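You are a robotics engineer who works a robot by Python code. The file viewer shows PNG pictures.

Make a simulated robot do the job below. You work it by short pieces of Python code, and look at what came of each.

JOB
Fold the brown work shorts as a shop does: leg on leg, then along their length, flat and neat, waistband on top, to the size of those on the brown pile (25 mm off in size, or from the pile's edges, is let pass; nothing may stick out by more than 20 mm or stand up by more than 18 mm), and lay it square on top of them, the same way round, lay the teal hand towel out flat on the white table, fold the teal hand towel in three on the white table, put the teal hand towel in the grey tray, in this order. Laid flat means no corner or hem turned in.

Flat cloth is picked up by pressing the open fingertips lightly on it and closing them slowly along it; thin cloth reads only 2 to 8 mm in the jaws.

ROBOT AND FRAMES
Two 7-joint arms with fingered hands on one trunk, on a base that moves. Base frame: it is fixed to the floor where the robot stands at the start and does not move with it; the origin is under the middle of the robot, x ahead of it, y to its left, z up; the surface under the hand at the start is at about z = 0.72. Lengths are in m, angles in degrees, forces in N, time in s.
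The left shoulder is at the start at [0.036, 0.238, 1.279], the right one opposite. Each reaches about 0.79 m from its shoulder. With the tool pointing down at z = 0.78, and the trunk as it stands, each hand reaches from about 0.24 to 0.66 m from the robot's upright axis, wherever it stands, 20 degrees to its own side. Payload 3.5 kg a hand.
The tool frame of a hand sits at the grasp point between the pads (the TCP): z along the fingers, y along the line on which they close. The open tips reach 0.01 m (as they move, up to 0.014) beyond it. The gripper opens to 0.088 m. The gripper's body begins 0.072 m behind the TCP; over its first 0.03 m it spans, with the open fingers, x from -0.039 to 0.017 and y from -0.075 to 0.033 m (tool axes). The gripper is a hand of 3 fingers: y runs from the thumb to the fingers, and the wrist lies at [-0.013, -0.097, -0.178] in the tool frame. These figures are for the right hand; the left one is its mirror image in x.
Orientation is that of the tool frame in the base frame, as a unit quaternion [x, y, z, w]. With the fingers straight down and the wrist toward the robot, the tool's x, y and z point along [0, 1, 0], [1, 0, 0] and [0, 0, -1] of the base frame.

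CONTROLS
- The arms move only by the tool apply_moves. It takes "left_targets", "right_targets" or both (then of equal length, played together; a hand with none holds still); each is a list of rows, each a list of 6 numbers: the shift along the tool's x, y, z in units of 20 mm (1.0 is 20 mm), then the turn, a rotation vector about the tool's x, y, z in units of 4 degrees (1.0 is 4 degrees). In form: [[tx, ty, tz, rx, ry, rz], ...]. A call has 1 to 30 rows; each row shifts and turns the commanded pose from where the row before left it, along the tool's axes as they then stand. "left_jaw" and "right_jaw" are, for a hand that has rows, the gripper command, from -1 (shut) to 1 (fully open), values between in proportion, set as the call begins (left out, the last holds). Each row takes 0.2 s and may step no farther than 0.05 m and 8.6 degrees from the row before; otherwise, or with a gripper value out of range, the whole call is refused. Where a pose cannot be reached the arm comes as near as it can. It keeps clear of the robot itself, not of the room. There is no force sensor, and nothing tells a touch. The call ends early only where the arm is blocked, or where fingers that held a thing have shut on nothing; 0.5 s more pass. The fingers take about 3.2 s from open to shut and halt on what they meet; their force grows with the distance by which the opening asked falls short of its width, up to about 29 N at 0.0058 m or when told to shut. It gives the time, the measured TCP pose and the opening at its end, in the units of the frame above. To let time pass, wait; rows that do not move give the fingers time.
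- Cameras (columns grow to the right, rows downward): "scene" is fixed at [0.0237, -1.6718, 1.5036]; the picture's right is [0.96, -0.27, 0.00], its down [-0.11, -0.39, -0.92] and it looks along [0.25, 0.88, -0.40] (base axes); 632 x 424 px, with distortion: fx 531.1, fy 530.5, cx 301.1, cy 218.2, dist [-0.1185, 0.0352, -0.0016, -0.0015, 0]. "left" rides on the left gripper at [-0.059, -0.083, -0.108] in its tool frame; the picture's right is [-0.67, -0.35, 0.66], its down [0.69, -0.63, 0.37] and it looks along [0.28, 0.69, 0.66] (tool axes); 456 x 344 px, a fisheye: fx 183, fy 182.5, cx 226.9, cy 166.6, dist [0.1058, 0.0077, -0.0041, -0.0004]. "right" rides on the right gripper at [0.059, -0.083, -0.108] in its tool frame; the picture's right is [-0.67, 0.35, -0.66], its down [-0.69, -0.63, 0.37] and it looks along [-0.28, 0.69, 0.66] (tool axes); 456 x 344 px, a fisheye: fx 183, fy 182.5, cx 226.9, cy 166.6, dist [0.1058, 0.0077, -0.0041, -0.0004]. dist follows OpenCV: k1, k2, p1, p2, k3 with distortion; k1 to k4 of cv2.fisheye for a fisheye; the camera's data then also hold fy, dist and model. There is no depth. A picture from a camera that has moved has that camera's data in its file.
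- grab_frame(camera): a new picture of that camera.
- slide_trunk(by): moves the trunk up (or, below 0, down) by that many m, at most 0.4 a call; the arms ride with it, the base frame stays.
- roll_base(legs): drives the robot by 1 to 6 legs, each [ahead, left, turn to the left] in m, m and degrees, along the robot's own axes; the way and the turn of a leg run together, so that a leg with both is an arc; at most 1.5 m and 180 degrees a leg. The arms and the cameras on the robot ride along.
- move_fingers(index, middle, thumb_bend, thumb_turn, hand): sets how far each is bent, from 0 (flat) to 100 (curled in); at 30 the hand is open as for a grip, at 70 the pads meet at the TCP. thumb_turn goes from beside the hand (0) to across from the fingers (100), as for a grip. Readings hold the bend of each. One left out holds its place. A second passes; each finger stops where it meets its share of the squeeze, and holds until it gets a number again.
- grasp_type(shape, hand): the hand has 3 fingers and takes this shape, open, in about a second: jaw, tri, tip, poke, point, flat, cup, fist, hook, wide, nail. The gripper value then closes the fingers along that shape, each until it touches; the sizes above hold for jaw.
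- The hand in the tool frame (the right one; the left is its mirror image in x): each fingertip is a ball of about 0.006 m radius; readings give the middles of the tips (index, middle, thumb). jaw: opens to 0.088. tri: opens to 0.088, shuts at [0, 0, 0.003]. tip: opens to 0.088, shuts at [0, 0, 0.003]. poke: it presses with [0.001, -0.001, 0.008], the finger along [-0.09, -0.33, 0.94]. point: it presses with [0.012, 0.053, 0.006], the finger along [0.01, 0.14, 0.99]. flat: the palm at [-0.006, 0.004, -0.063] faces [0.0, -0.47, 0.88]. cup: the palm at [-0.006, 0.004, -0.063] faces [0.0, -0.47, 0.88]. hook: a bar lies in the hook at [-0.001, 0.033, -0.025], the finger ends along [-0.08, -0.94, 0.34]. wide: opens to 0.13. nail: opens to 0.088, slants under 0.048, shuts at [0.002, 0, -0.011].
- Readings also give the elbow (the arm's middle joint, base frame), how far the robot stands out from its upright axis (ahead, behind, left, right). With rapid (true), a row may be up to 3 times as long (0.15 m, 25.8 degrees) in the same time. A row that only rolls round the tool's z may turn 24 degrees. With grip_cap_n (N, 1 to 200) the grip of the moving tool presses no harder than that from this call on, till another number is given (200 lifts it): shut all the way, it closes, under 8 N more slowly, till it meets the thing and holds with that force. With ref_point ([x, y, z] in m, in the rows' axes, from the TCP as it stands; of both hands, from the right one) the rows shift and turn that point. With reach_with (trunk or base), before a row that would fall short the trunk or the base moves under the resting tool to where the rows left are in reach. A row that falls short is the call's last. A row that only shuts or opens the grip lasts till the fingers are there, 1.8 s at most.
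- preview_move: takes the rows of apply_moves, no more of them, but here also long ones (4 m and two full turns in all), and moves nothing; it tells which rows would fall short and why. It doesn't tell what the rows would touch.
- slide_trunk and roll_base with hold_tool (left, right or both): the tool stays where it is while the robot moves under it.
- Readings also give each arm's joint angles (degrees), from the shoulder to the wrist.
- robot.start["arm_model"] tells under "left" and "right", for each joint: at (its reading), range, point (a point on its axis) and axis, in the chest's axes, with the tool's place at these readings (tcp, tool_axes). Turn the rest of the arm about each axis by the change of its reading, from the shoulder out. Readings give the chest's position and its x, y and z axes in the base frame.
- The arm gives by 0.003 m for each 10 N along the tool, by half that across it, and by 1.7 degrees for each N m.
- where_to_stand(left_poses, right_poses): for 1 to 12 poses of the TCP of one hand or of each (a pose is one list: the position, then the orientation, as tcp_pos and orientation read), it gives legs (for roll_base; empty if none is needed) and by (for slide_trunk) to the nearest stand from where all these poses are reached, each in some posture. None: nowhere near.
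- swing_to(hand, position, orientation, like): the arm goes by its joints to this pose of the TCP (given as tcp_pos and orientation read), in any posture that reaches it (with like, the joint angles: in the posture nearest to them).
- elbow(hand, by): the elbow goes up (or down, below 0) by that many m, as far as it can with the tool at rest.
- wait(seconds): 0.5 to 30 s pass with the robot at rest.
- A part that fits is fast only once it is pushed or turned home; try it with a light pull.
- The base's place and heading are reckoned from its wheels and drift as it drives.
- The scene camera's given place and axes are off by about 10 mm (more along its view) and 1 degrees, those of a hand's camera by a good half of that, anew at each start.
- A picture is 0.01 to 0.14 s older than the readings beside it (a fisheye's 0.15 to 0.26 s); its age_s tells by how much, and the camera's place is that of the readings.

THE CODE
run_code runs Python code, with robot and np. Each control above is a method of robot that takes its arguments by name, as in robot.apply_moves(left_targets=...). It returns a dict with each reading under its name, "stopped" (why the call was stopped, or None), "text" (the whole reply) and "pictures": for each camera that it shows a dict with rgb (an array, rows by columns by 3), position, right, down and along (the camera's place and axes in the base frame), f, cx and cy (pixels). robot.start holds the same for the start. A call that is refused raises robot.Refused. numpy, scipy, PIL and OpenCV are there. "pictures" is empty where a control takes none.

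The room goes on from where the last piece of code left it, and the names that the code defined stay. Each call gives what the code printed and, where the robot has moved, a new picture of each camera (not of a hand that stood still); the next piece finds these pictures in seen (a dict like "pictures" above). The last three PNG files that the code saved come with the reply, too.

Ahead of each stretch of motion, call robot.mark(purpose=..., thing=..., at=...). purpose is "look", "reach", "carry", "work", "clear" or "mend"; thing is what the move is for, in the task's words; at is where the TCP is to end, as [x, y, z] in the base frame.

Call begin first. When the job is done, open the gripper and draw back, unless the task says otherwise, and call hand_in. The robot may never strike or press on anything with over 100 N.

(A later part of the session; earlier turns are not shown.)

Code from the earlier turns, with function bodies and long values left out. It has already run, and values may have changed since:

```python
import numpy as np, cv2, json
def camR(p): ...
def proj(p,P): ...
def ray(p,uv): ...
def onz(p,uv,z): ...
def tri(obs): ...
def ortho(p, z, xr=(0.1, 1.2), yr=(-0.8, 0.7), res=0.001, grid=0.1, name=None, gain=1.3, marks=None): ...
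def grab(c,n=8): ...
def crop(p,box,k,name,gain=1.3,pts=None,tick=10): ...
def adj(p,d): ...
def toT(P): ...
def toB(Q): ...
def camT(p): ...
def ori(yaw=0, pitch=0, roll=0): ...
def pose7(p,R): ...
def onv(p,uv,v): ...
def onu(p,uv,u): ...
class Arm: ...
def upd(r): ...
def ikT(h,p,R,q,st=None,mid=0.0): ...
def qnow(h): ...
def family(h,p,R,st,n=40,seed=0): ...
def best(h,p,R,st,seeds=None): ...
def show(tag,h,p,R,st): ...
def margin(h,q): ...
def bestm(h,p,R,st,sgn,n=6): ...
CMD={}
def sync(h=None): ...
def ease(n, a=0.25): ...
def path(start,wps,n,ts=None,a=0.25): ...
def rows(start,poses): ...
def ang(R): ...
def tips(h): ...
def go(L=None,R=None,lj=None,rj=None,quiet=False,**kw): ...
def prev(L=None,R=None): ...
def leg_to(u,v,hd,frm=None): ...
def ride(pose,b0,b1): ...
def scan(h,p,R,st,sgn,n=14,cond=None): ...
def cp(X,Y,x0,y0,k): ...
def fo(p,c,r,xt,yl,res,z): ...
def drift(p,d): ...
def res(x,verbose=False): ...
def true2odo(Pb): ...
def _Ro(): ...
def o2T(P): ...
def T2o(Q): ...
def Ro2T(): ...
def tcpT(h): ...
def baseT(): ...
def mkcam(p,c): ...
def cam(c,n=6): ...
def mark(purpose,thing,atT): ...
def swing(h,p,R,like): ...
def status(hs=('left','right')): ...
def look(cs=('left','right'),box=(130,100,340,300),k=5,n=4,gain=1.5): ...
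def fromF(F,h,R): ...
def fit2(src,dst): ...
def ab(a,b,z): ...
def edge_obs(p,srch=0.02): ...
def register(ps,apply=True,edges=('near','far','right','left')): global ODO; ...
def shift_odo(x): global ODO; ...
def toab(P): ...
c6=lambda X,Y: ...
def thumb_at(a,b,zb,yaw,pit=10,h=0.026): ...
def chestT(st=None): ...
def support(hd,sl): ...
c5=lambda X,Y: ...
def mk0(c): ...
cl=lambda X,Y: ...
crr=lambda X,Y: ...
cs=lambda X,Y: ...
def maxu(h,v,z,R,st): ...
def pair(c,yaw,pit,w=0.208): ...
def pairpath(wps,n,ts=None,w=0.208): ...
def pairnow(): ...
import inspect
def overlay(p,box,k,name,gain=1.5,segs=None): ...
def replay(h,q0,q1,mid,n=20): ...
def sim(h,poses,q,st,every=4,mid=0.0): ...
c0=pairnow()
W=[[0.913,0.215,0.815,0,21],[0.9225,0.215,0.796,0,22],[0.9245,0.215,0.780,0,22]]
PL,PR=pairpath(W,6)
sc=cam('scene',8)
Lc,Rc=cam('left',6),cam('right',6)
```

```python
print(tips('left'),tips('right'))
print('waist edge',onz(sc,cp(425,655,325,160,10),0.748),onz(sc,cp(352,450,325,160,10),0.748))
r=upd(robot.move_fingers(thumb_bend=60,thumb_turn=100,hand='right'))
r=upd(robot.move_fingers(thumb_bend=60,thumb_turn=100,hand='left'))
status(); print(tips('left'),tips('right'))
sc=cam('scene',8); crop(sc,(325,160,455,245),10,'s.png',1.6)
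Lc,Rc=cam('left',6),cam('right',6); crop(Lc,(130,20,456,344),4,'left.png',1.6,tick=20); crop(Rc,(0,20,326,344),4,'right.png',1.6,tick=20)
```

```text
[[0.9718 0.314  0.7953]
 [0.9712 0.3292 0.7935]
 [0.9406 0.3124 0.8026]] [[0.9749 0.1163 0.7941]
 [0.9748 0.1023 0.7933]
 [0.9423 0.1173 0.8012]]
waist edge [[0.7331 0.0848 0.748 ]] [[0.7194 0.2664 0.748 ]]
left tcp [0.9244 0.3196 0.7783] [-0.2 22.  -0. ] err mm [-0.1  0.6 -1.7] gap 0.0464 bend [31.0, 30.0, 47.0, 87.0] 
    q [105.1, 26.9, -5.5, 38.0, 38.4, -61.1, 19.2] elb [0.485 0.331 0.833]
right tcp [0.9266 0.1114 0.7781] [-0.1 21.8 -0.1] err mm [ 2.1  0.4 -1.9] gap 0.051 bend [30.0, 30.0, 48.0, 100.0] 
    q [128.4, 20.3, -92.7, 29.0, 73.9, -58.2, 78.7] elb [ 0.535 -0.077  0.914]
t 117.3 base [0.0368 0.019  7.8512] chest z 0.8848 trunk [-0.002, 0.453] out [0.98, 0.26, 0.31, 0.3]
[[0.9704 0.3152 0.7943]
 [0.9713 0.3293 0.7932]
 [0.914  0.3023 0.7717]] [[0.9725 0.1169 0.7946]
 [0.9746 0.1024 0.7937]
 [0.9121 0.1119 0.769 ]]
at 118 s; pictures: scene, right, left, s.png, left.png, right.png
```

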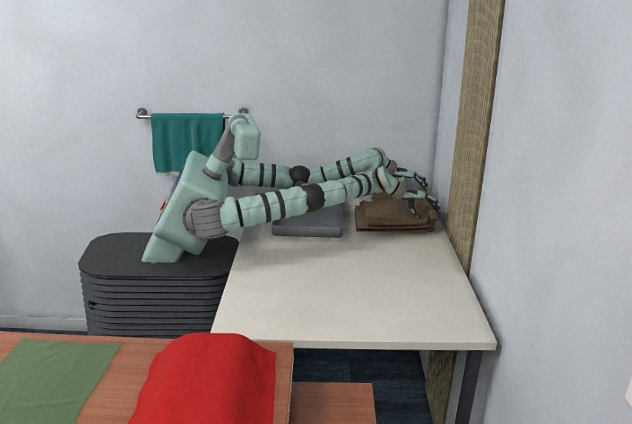

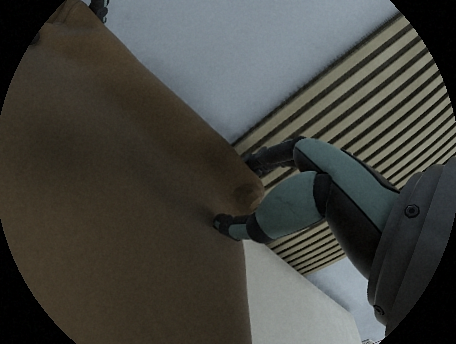

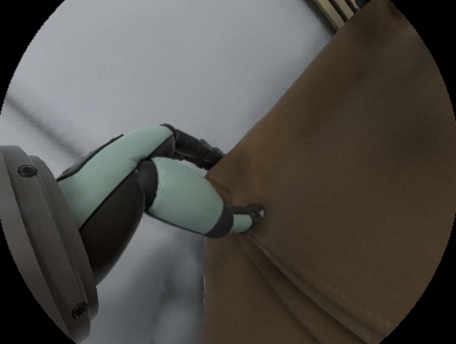

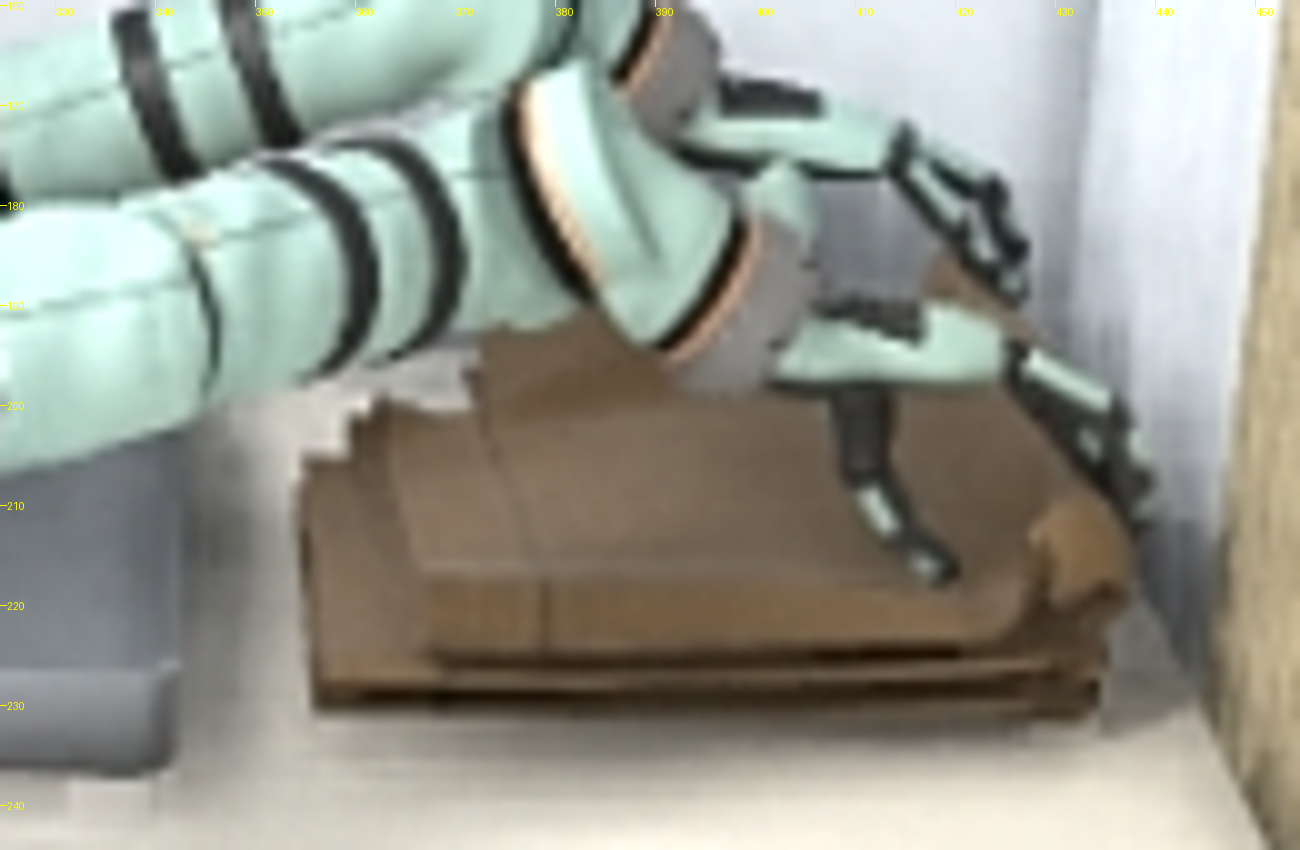

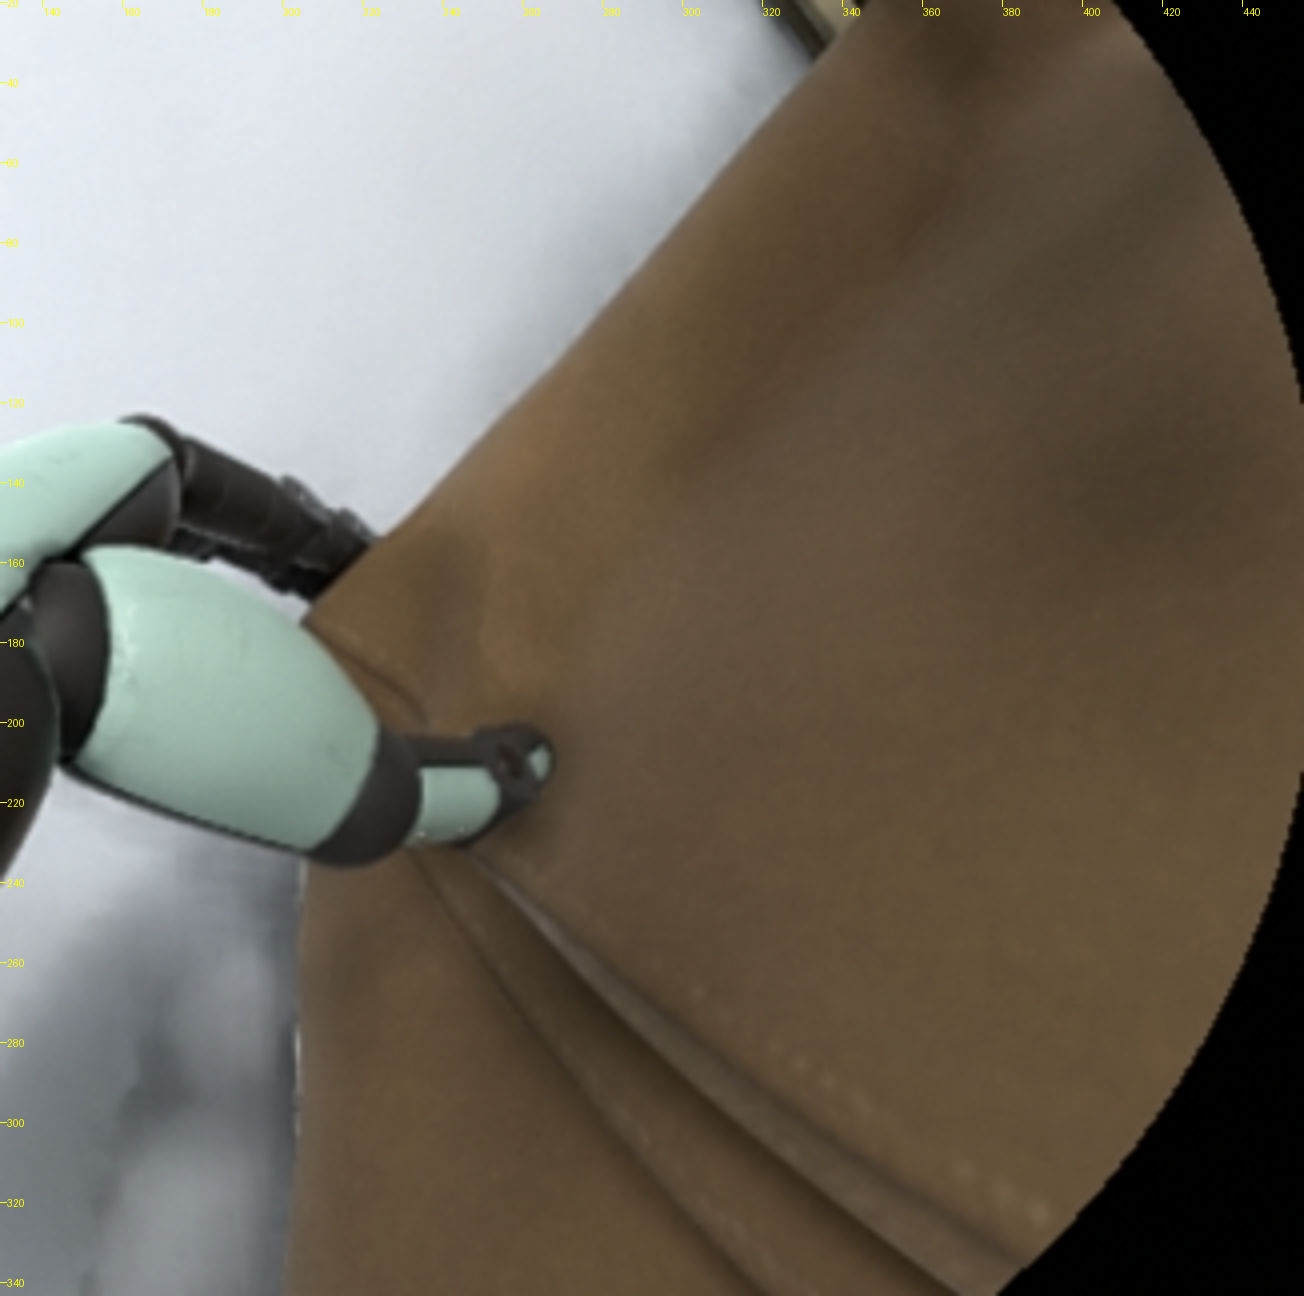

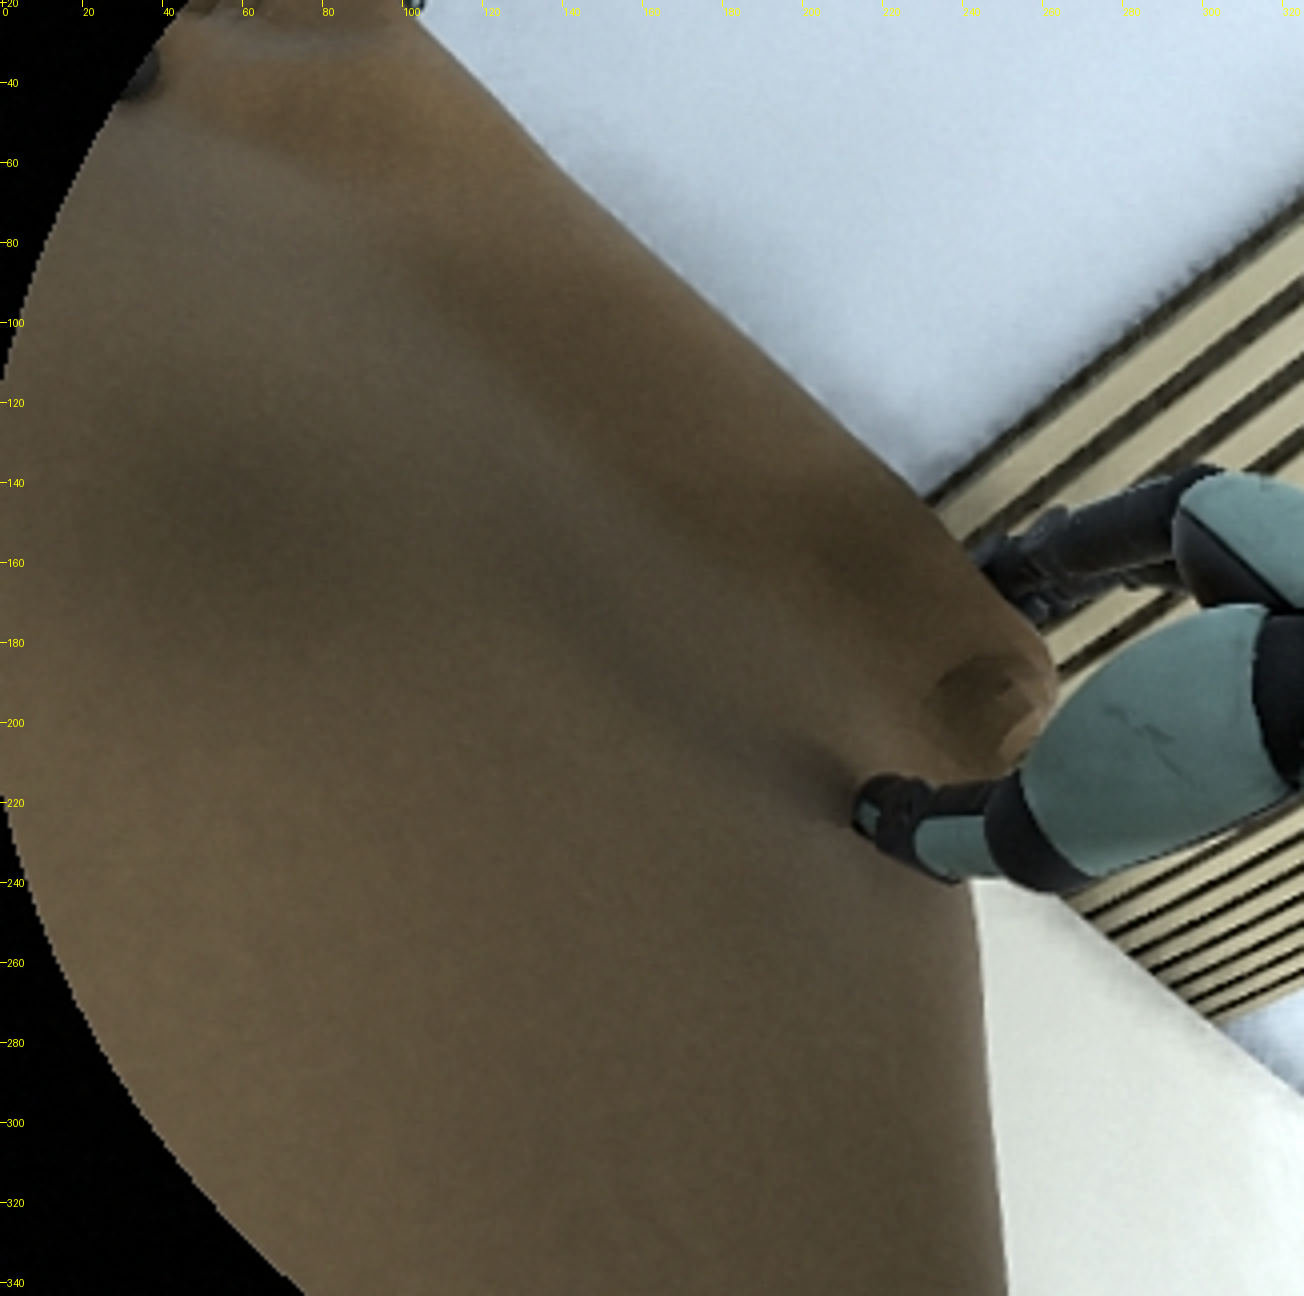

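```python
W=[[0.9245,0.215,0.780,0,22],[0.915,0.215,0.82,0,21],[0.85,0.215,0.875,0,16]]
PL,PR=pairpath(W,9,ts=[0.4,1.0])
for h,P in(('left',PL),('right',PR)): sim(h,P,qnow(h),None,every=5)
mark('clear','brown work shorts',[0.85,0.111,0.875])
go(PL,PR)
sc=cam('scene',10); crop(sc,(340,175,450,245),12,'s.png',1.6)
Lc,Rc=cam('left',6),cam('right',6); crop(Lc,(130,20,456,344),4,'left.png',1.6,tick=20); crop(Rc,(0,20,326,344),4,'right.png',1.6,tick=20)
```

```text
left 4 [0.904 0.319 0.836] e0.000 m41 [108.  28.  -3.  44.  41. -74.  24.] [0.491 0.336 0.85 ]
left 8 [0.85  0.319 0.875] e0.000 m51 [105.  29.   2.  61.  48. -99.  35.] [0.488 0.345 0.835]
right 4 [0.904 0.111 0.836] e0.000 m36 [134.  26. -90.  38.  79. -67.  81.] [ 0.542 -0.096  0.95 ]
right 8 [0.85  0.111 0.875] e0.000 m31 [139.  34. -88.  56.  87. -81.  90.] [ 0.539 -0.132  0.987]
left tcp [0.8503 0.3192 0.8728] [ 0.  15.9 -0.1] err mm [ 0.3  0.2 -2.2] gap 0.0508 bend [31.0, 30.0, 50.0, 100.0] 
    q [104.8, 28.5, 2.1, 62.0, 48.4, -99.7, 35.1] elb [0.483 0.344 0.836]
right tcp [0.8503 0.1119 0.8732] [-0.2 16.  -0.2] err mm [ 0.3  0.9 -1.8] gap 0.0515 bend [30.0, 30.0, 48.0, 100.0] 
    q [140.0, 33.6, -90.6, 55.9, 88.4, -80.8, 90.4] elb [ 0.532 -0.132  0.994]
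t 120.7 base [0.0368 0.019  7.8512] chest z 0.8853 trunk [-0.002, 0.453] out [0.91, 0.26, 0.32, 0.3]
at 121 s; pictures: scene, right, left, s.png, left.png, right.png
```

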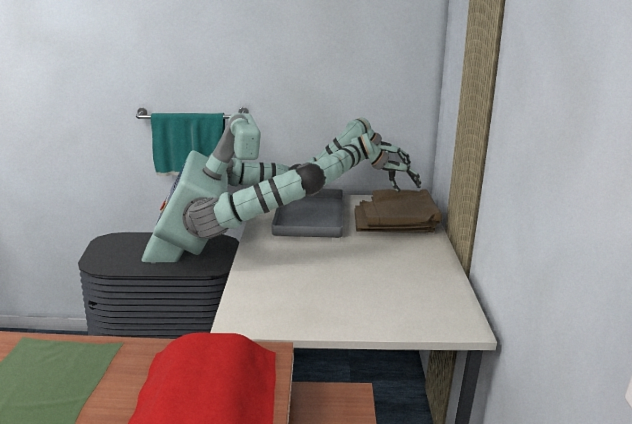

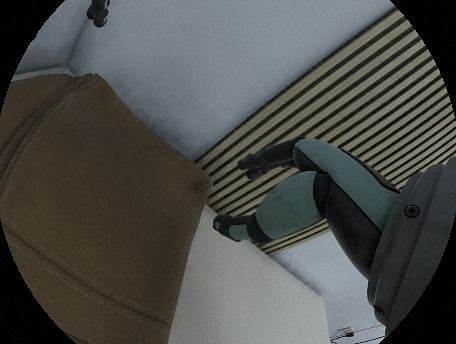

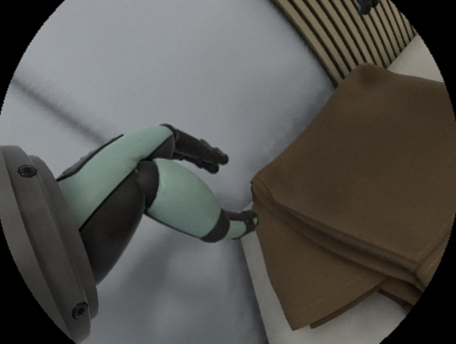

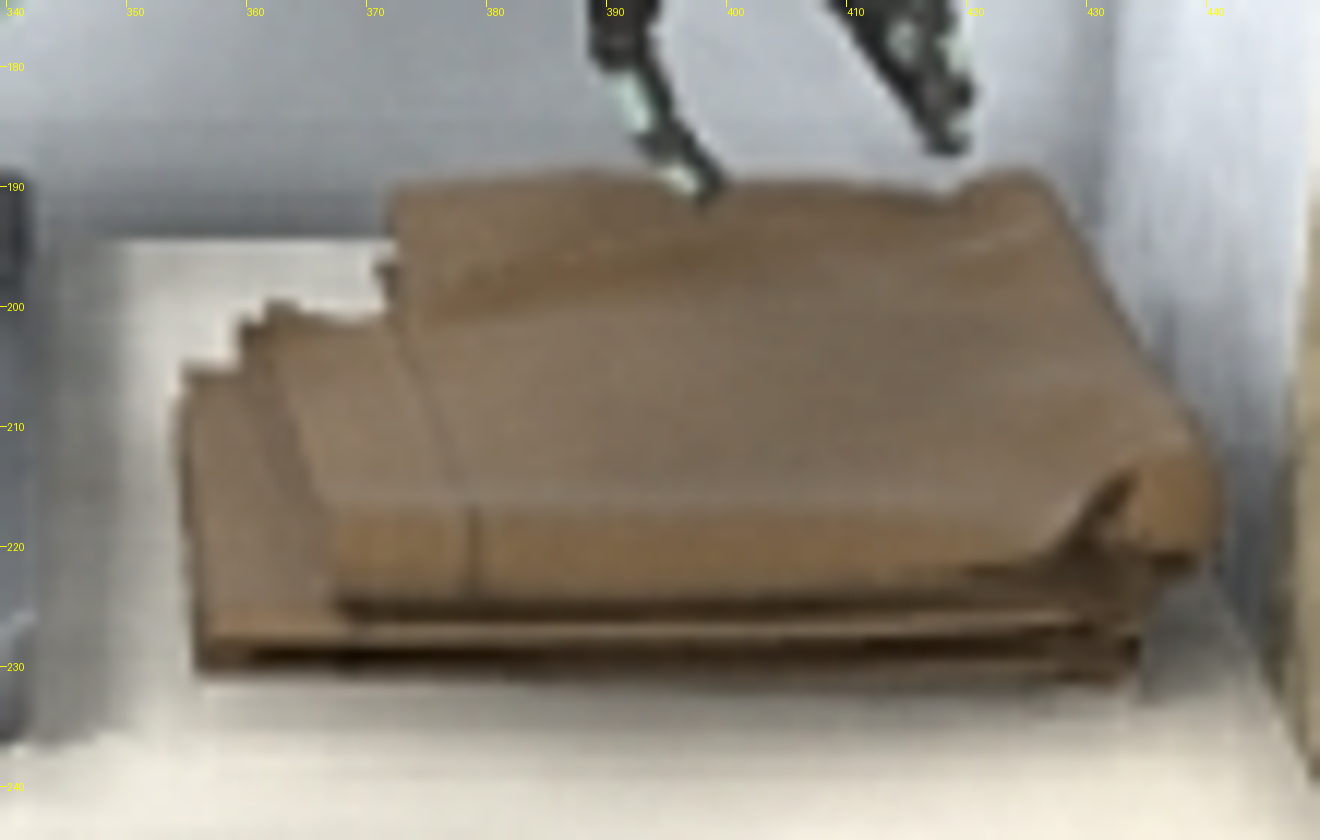

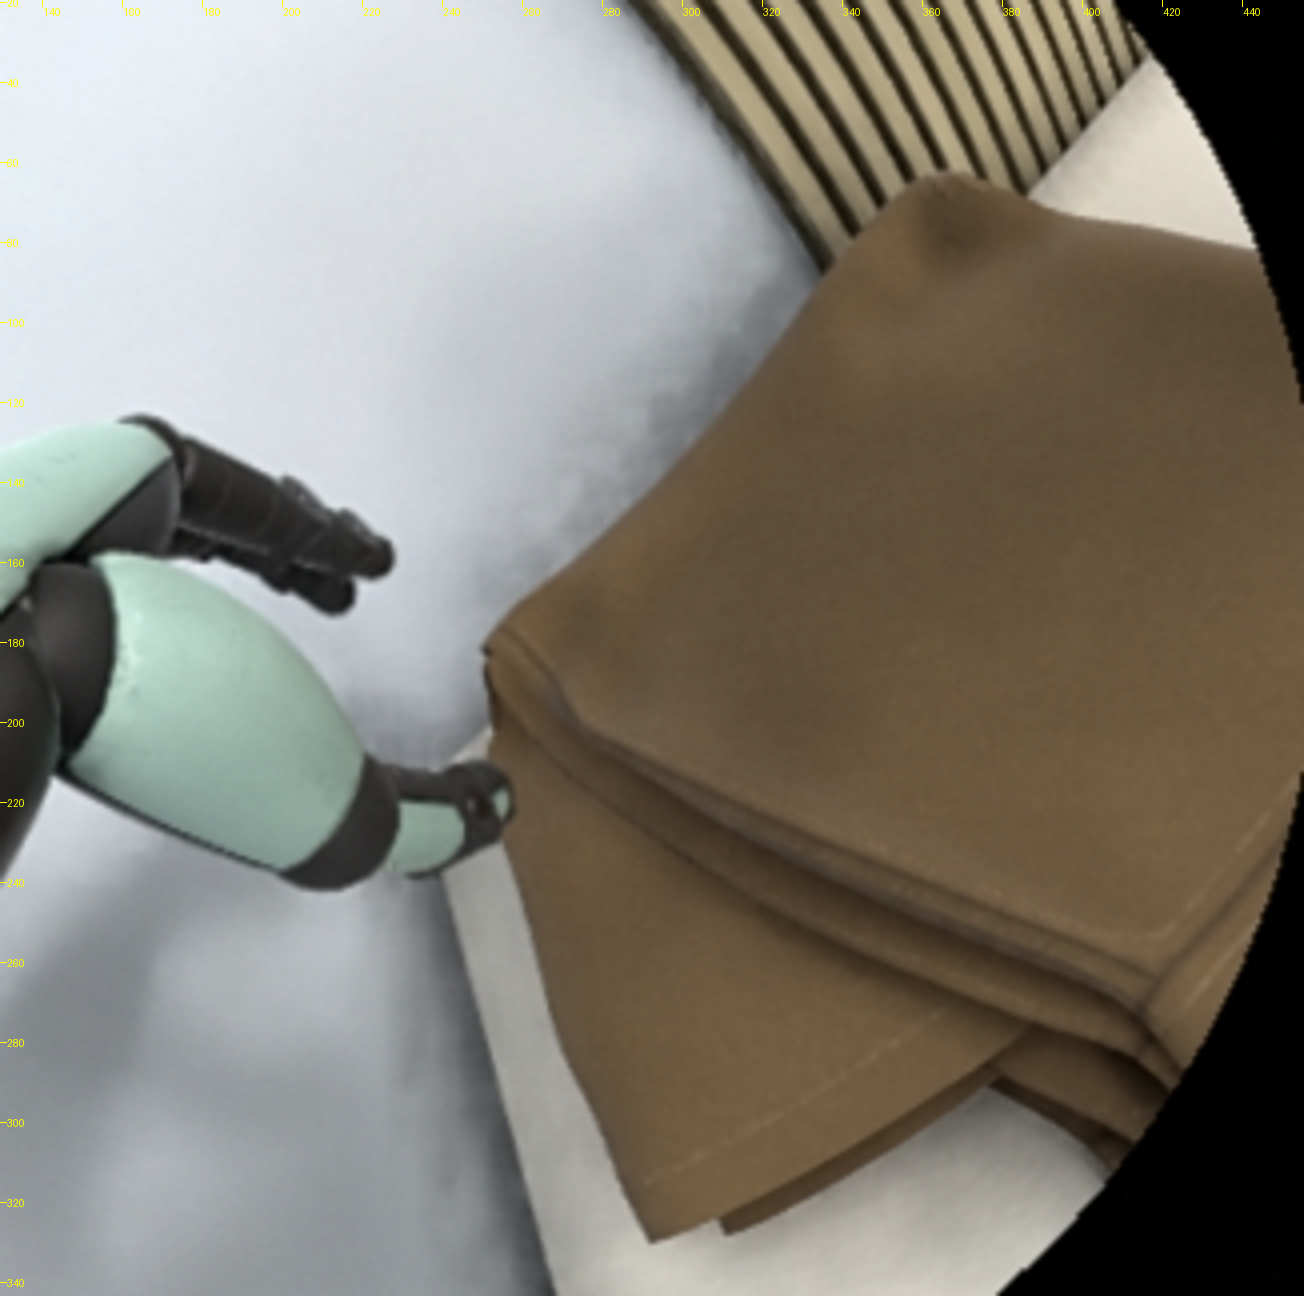

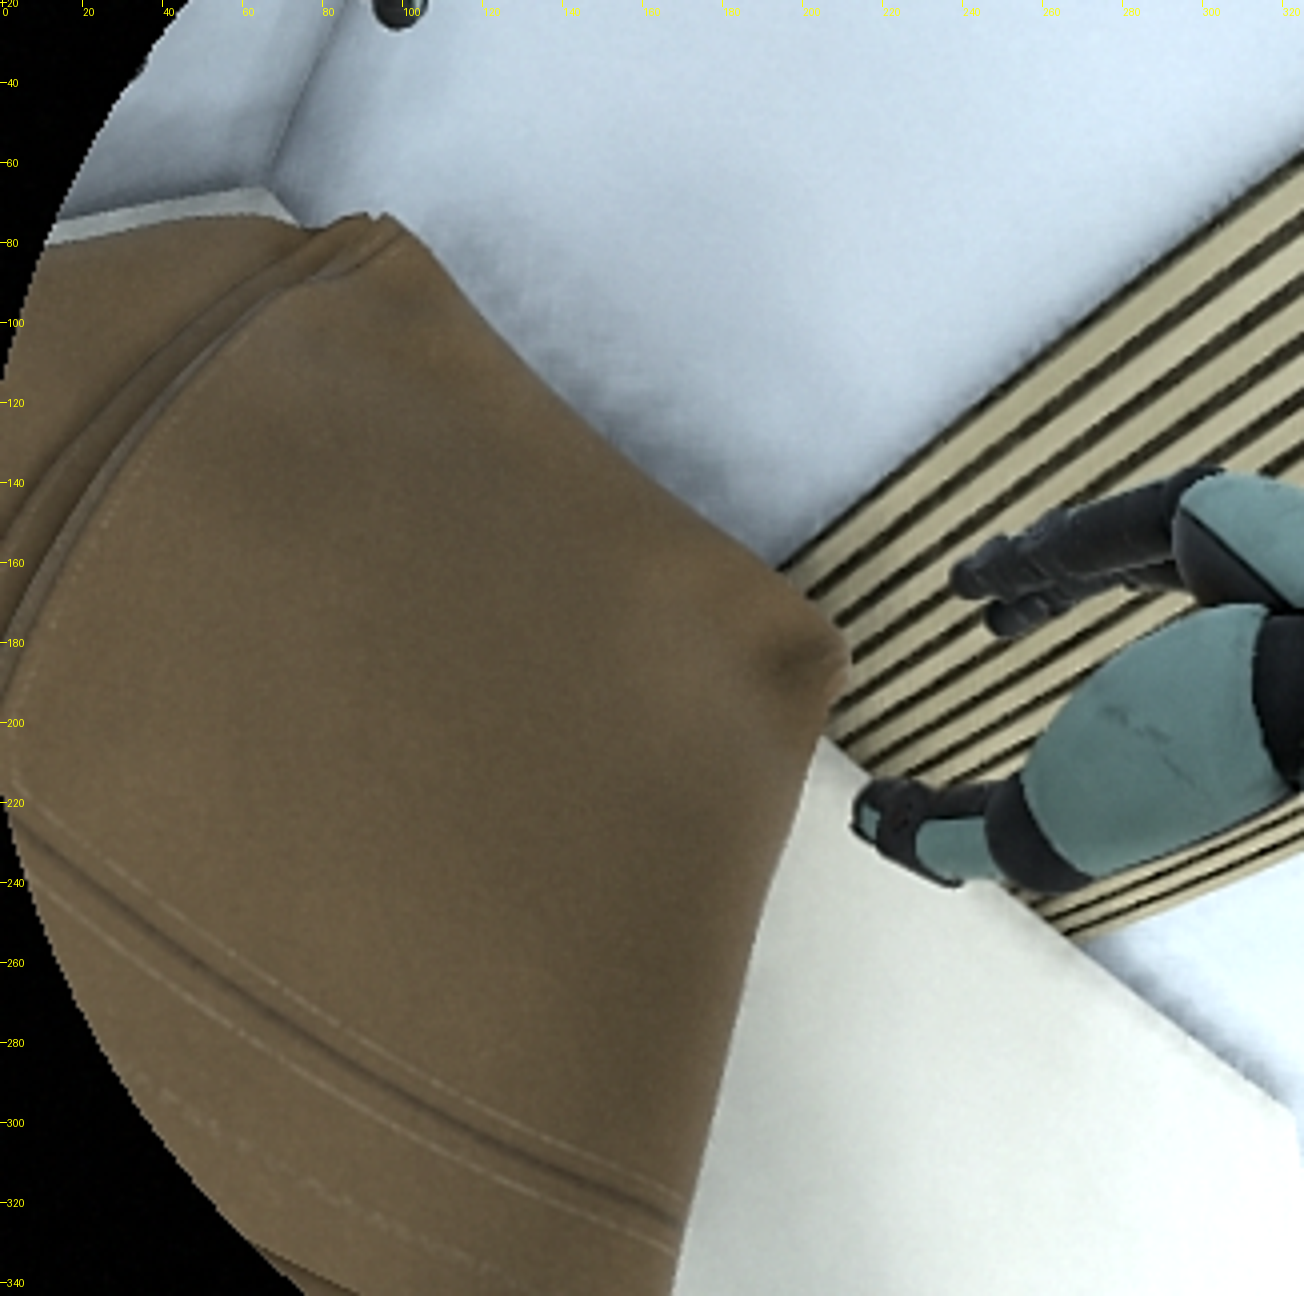

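```python
L_=lambda X,Y:(Lc,cp(X,Y,130,20,4)); R_=lambda X,Y:(Rc,cp(X,Y,0,20,4)); S_=lambda X,Y:(sc,cp(X,Y,340,175,12))
def T_(n,*a):
    X,e=tri(list(a)); print(n,X,np.round(np.ravel(e),1))
T_('far right top',L_(945,172),R_(835,635),S_(1165,450))
T_('dent R',L_(950,228),R_(795,665))
T_('far left top',L_(500,625),R_(395,215),S_(1015,170))
T_('seam kink L',L_(580,728),R_(300,283))
T_('waist stitch corner',L_(1160,935),R_(8,785))
T_('hem corner',L_(652,1243),S_(392,188))
T_('pile hem corner',L_(727,1234),S_(376,262))
T_('waist seam at roll',R_(678,1222),S_(475,505))
for nm,X,Y,v in(('far tip',1222,500,0.11),('far bottom',1190,572,0.11),('roll top',700,505,0.095),('roll bottom',700,600,0.085),('waist R',330,560,0.085),('waist L top',268,302,0.265),('waist L low',242,322,0.27),('pile wL',182,368,0.266)):
    print(nm,onv(sc,cp(X,Y,340,175,12),v))
ortho(Rc,0.768,(0.66,1.03),(0.02,0.44),0.0005,0.05,'o1.png',1.8); ortho(Lc,0.765,(0.66,1.03),(0.02,0.44),0.0005,0.05,'o2.png',1.8)
```

```text
far right top [0.9674 0.0982 0.7949] [-3.6  2.   2.   3.  -0.5 -0.2]
dent R [0.9565 0.1076 0.7814] [ 0.3  0.3  0.3 -0.3]
far left top [0.9664 0.3319 0.7911] [-0.9  1.3  1.5  1.8 -0.1 -0.4]
seam kink L [0.9184 0.3268 0.7755] [-1.2 -1.8 -1.9  1.2]
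waist stitch corner [0.7671 0.2427 0.7763] [ 1.1  1.3  1.2 -1.1]
hem corner [0.7723 0.3729 0.765 ] [-0.3 -1.6 -0.4 -0. ]
pile hem corner [0.7685 0.3639 0.7428] [ 0.1 -0.5 -0.1 -0. ]
waist seam at roll [0.7707 0.0786 0.7825] [ 0.6 -1.  -0.3  0.1]
far tip [[0.9899 0.11   0.7735]]
far bottom [[0.983  0.11   0.7508]]
roll top [[0.8375 0.095  0.7764]]
roll bottom [[0.8381 0.085  0.7513]]
waist R [[0.7324 0.085  0.7623]]
waist L top [[0.7263 0.265  0.7681]]
waist L low [[0.719  0.27   0.7592]]
pile wL [[0.7007 0.266  0.7452]]
at 121 s; pictures: o1.png, o2.png
```

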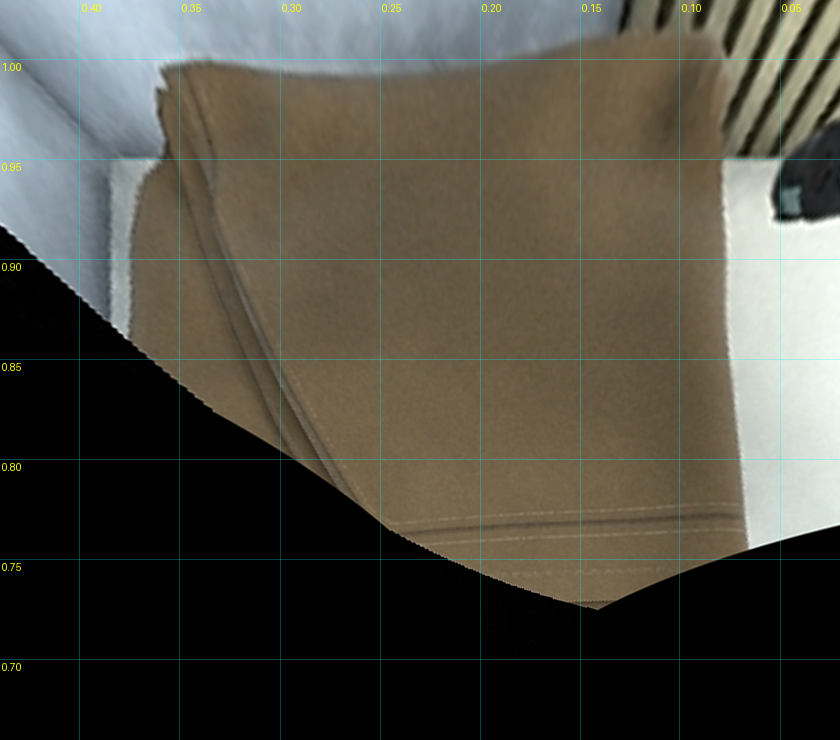

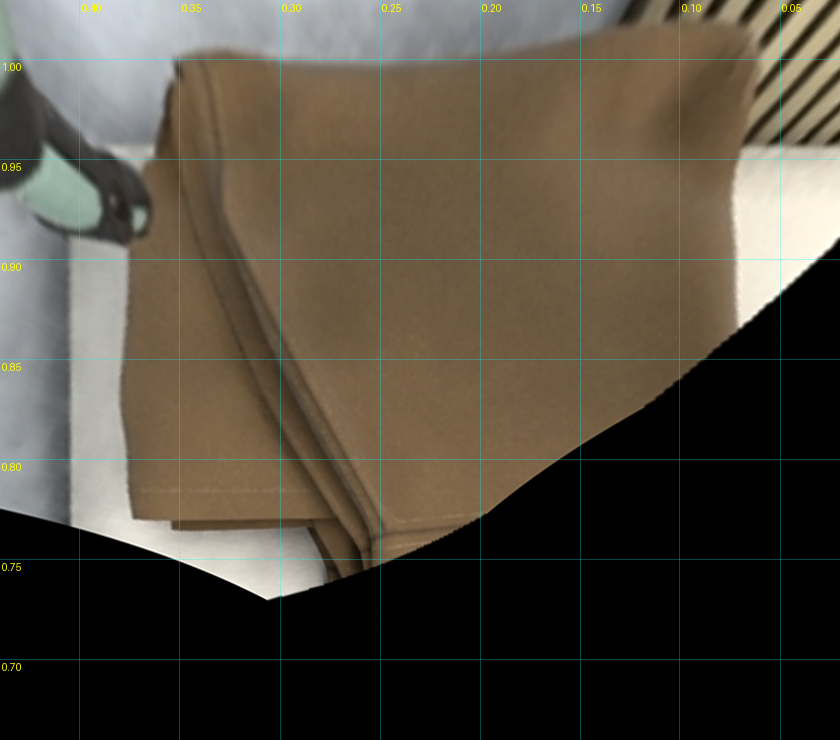

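```python
P=path(CMD['right'],[(np.array([0.765,0.175,0.83]),ori(8,10)),(np.array([0.753,0.185,0.79]),ori(10,8)),(np.array([0.752,0.185,0.7575]),ori(10,8))],15,ts=[0.5,0.72,1.0])
sim('right',P,qnow('right'),None,every=5); r=prev(R=P)
```

```text
right 4 [0.791 0.155 0.855] e0.000 m29 [141.  33. -91.  66.  92. -84.  98.] [ 0.534 -0.127  0.997]
right 9 [0.753 0.185 0.79 ] e0.000 m33 [137.  31. -91.  72.  90. -81. 100.] [ 0.541 -0.119  0.974]
right 14 [0.752 0.185 0.758] e0.000 m35 [134.  30. -93.  74.  86. -79. 103.] [ 0.545 -0.118  0.959]
every row is in reach
right fingertips at the last pose, as now bent (base frame): [[0.82, -0.066, 0.761], [0.819, -0.08, 0.76], [0.755, -0.061, 0.751]]
at 121 s; pictures: scene
```

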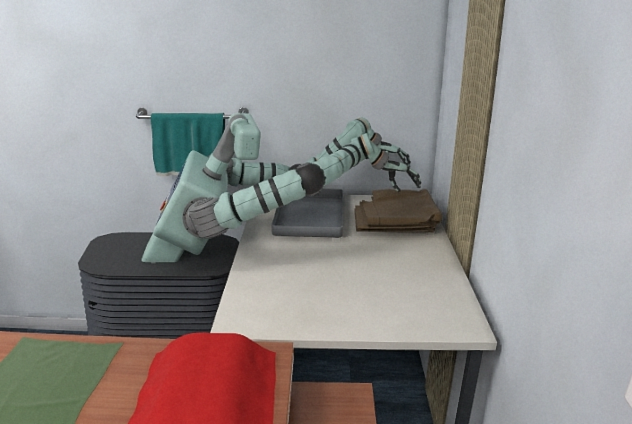

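```python
mark('mend','brown work shorts',[0.724,0.185,0.757])
P=path(CMD['right'],[(np.array([0.768,0.173,0.84]),ori(6,6)),(np.array([0.755,0.185,0.80]),ori(8,2)),(np.array([0.754,0.185,0.7575]),ori(8,2))],21,ts=[0.45,0.72,1.0])
go(R=P,rj=-0.85); print(tips('right'))
sc=cam('scene',10); crop(sc,(340,175,450,245),12,'s.png',1.6)
Rc=cam('right',6); crop(Rc,(0,20,326,344),4,'right.png',1.6,tick=20)
Lc=cam('left',6); crop(Lc,(130,20,456,344),4,'left.png',1.6,tick=20)
```

```text
right tcp [0.7532 0.1852 0.7661] [ 7.6  2.4 -0. ] err mm [-0.8  0.2  8.6] gap 0.0074 bend [66.0, 67.0, 66.0, 100.0] 
    q [135.3, 27.9, -90.8, 66.0, 95.6, -83.2, 97.8] elb [ 0.537 -0.107  0.96 ]
t 125.1 base [0.0368 0.019  7.8512] chest z 0.8841 trunk [-0.002, 0.453] out [0.9, 0.26, 0.32, 0.29]
[[0.7628 0.1915 0.7621]
 [0.765  0.1777 0.7632]
 [0.7444 0.1844 0.763 ]]
at 125 s; pictures: scene, right, s.png, right.png, left.png
```

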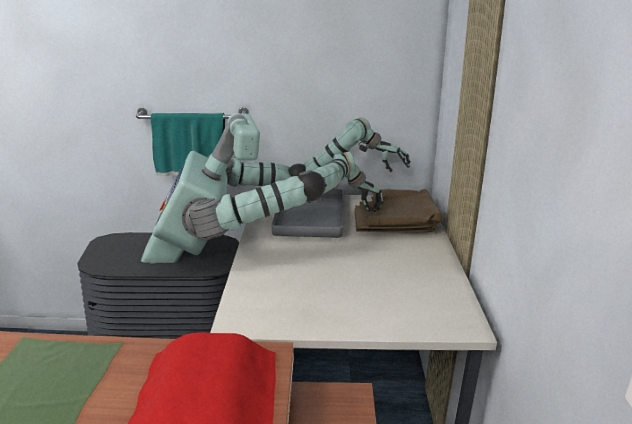

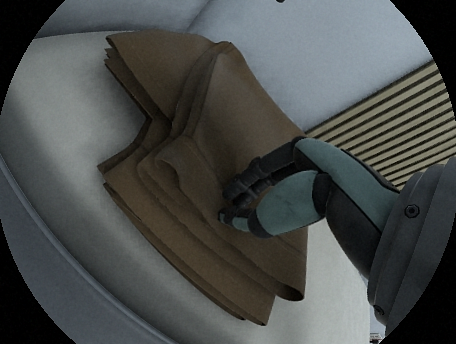

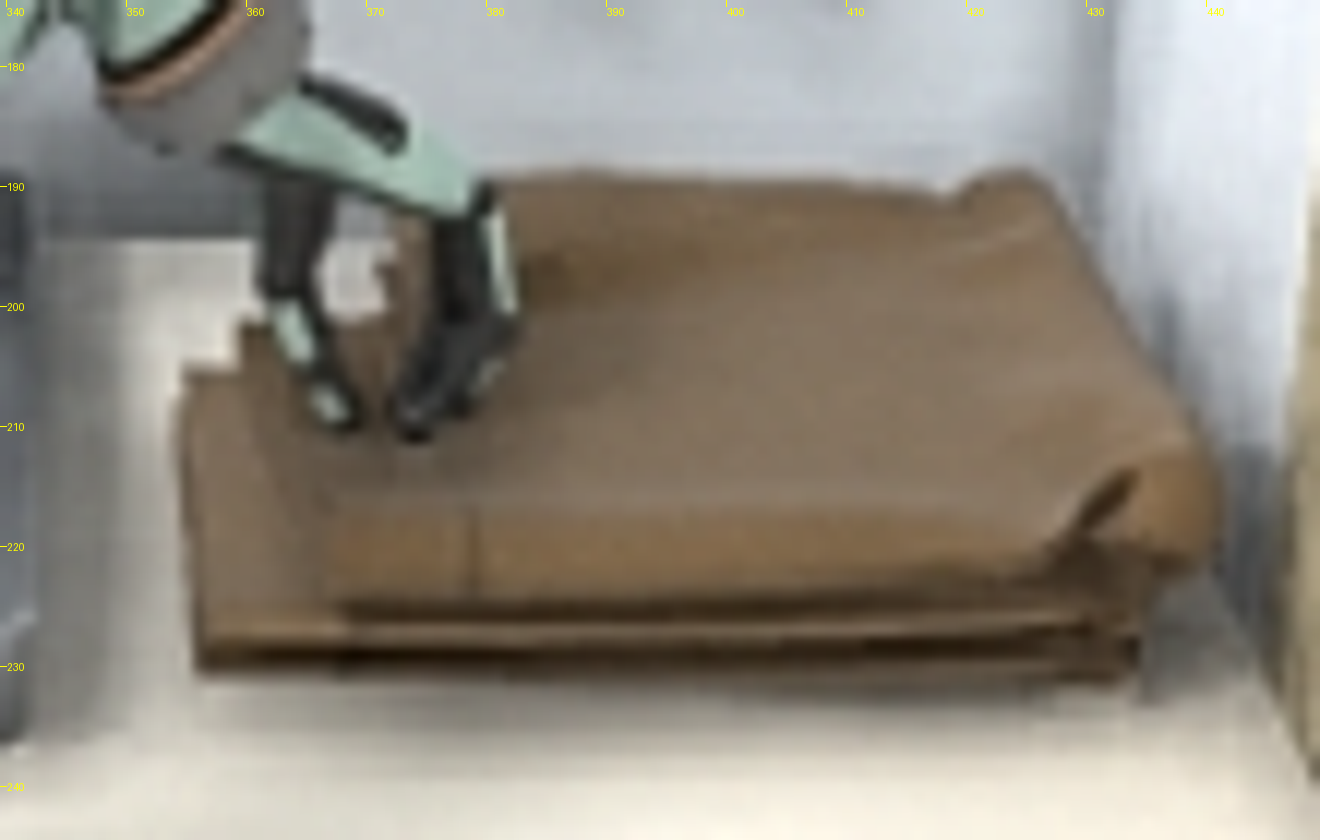

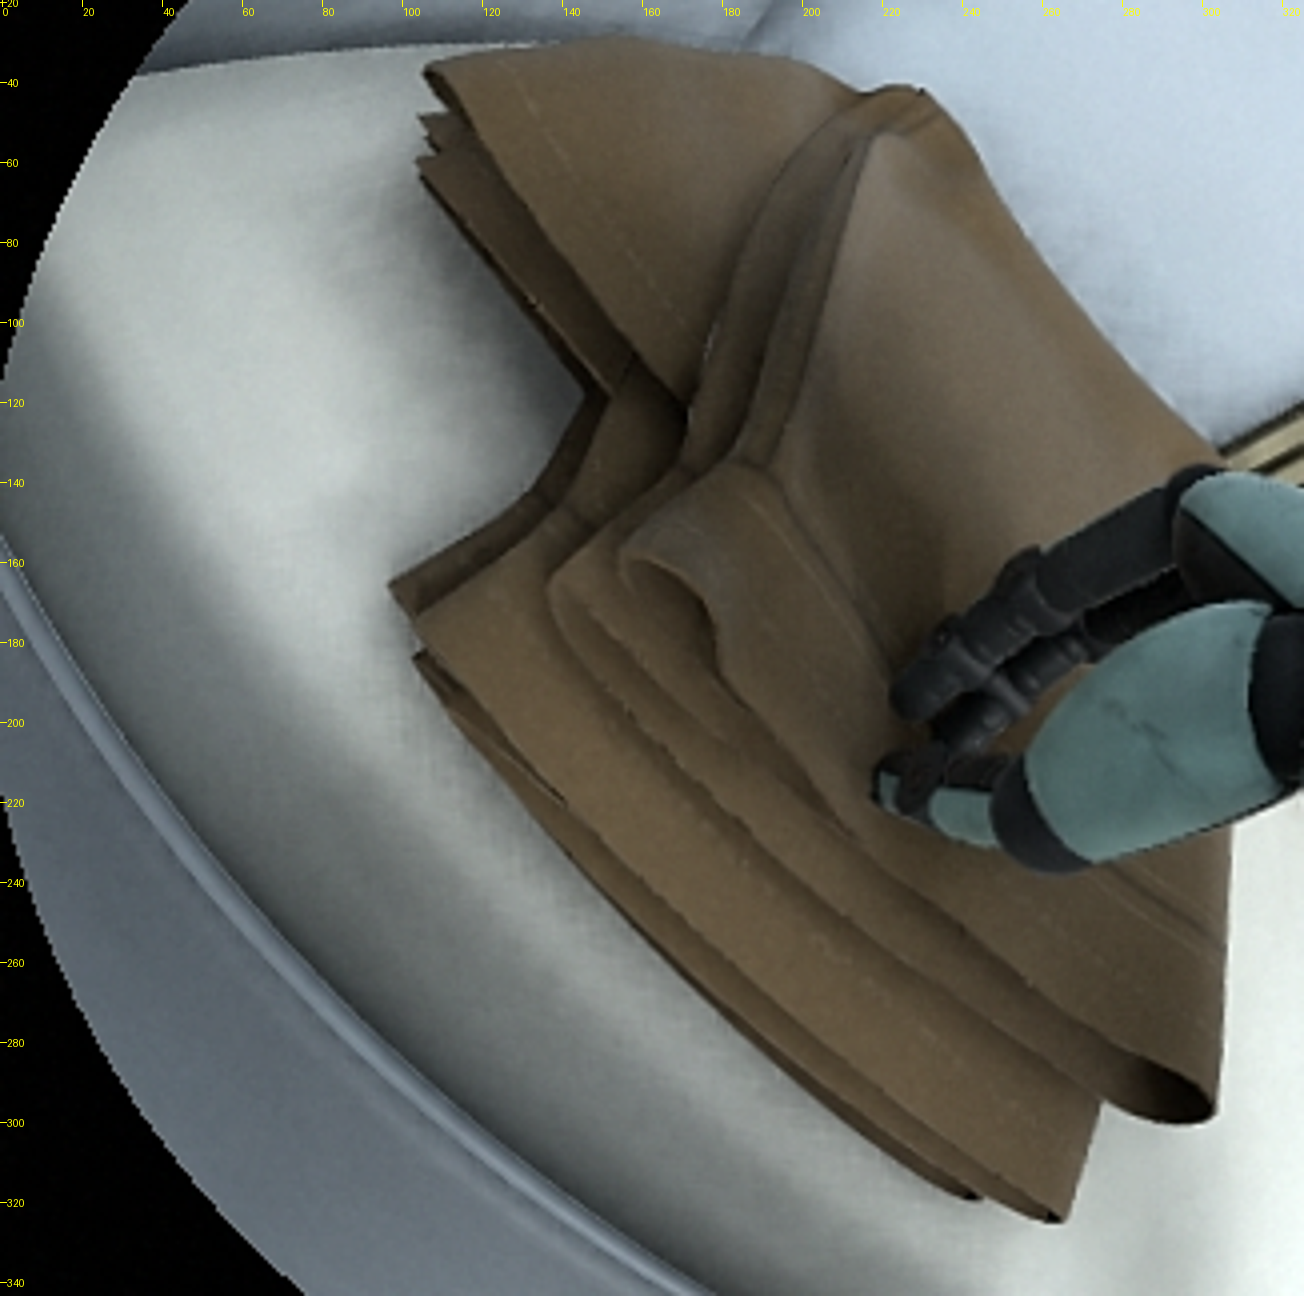

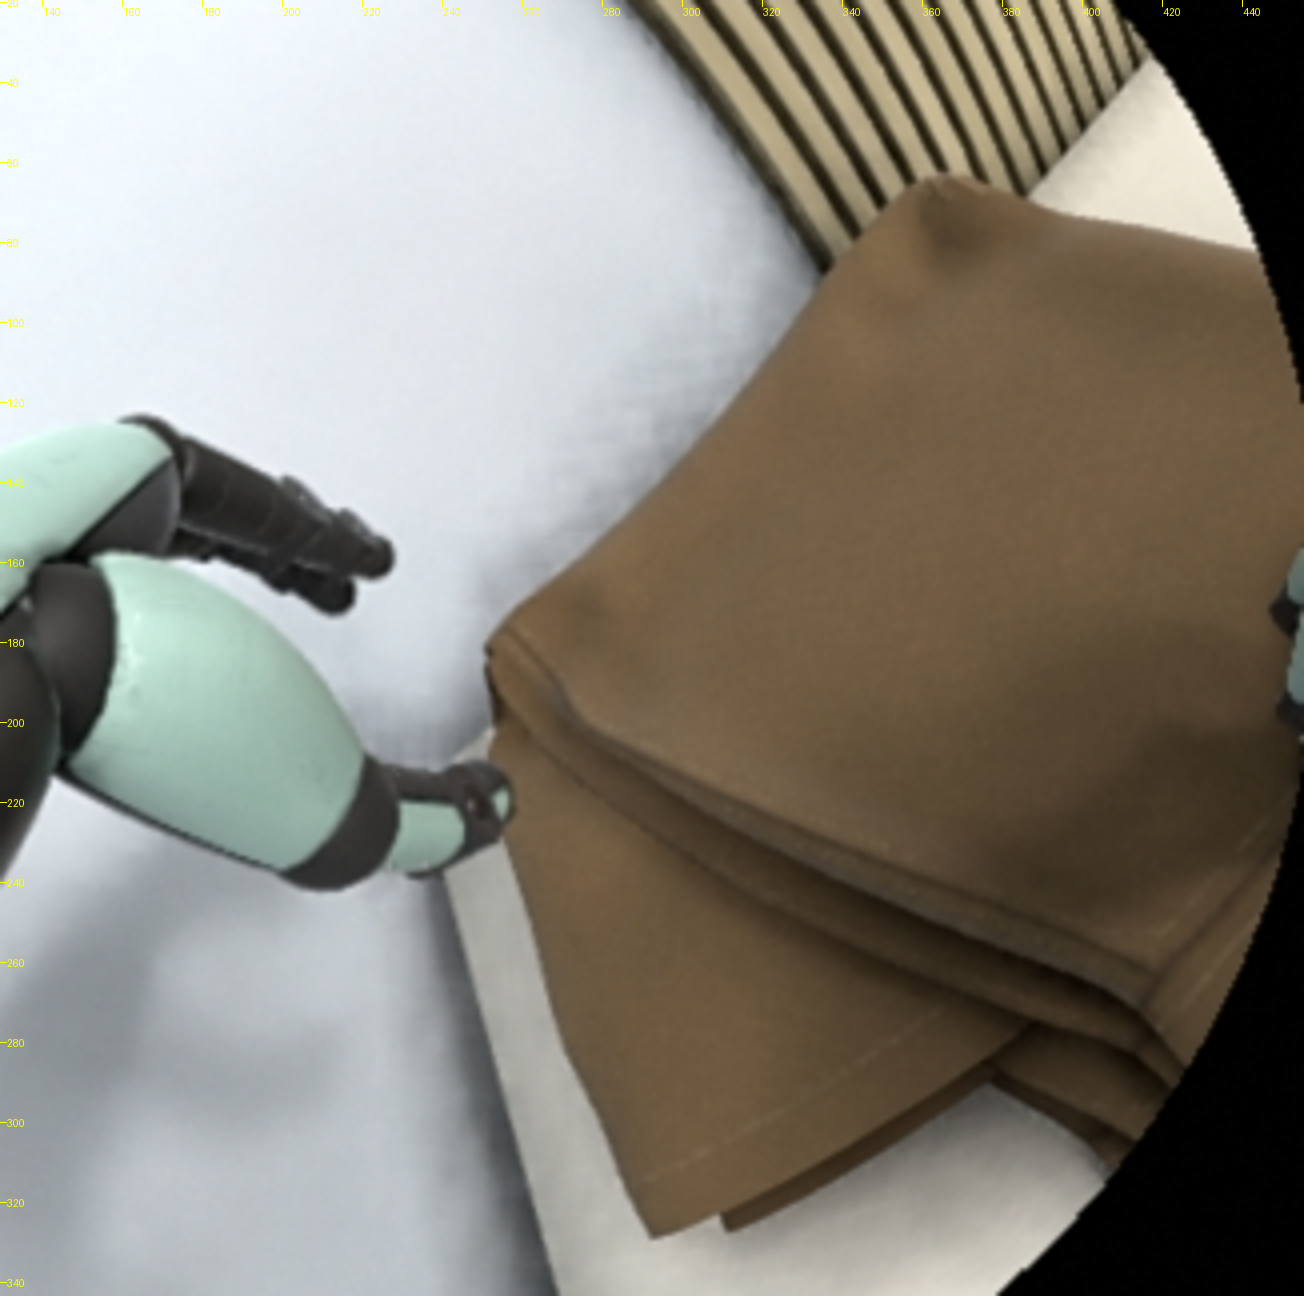

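```python
P=path(CMD['right'],[(np.array([0.752,0.185,0.7635]),ori(8,2)),(np.array([0.7265,0.185,0.7635]),ori(8,2))],9,ts=[0.25,1.0])
go(R=P); print(tips('right'))
sc=cam('scene',10); crop(sc,(340,175,450,245),12,'s.png',1.6)
Rc=cam('right',6); crop(Rc,(0,20,326,344),4,'right.png',1.6,tick=20)
Lc=cam('left',6); crop(Lc,(130,20,456,344),4,'left.png',1.6,tick=20)
```

```text
right tcp [0.7272 0.1856 0.7665] [ 7.5  2.4 -0.1] err mm [0.7 0.6 3. ] gap 0.0061 bend [66.0, 68.0, 66.0, 100.0] 
    q [137.1, 29.7, -92.5, 73.9, 96.3, -84.9, 104.6] elb [ 0.535 -0.114  0.974]
t 127.4 base [0.0368 0.019  7.8512] chest z 0.8858 trunk [-0.002, 0.453] out [0.9, 0.26, 0.32, 0.29]
[[0.7351 0.1912 0.7628]
 [0.7367 0.1778 0.7635]
 [0.7159 0.1838 0.7636]]
at 127 s; pictures: scene, right, s.png, right.png, left.png
```

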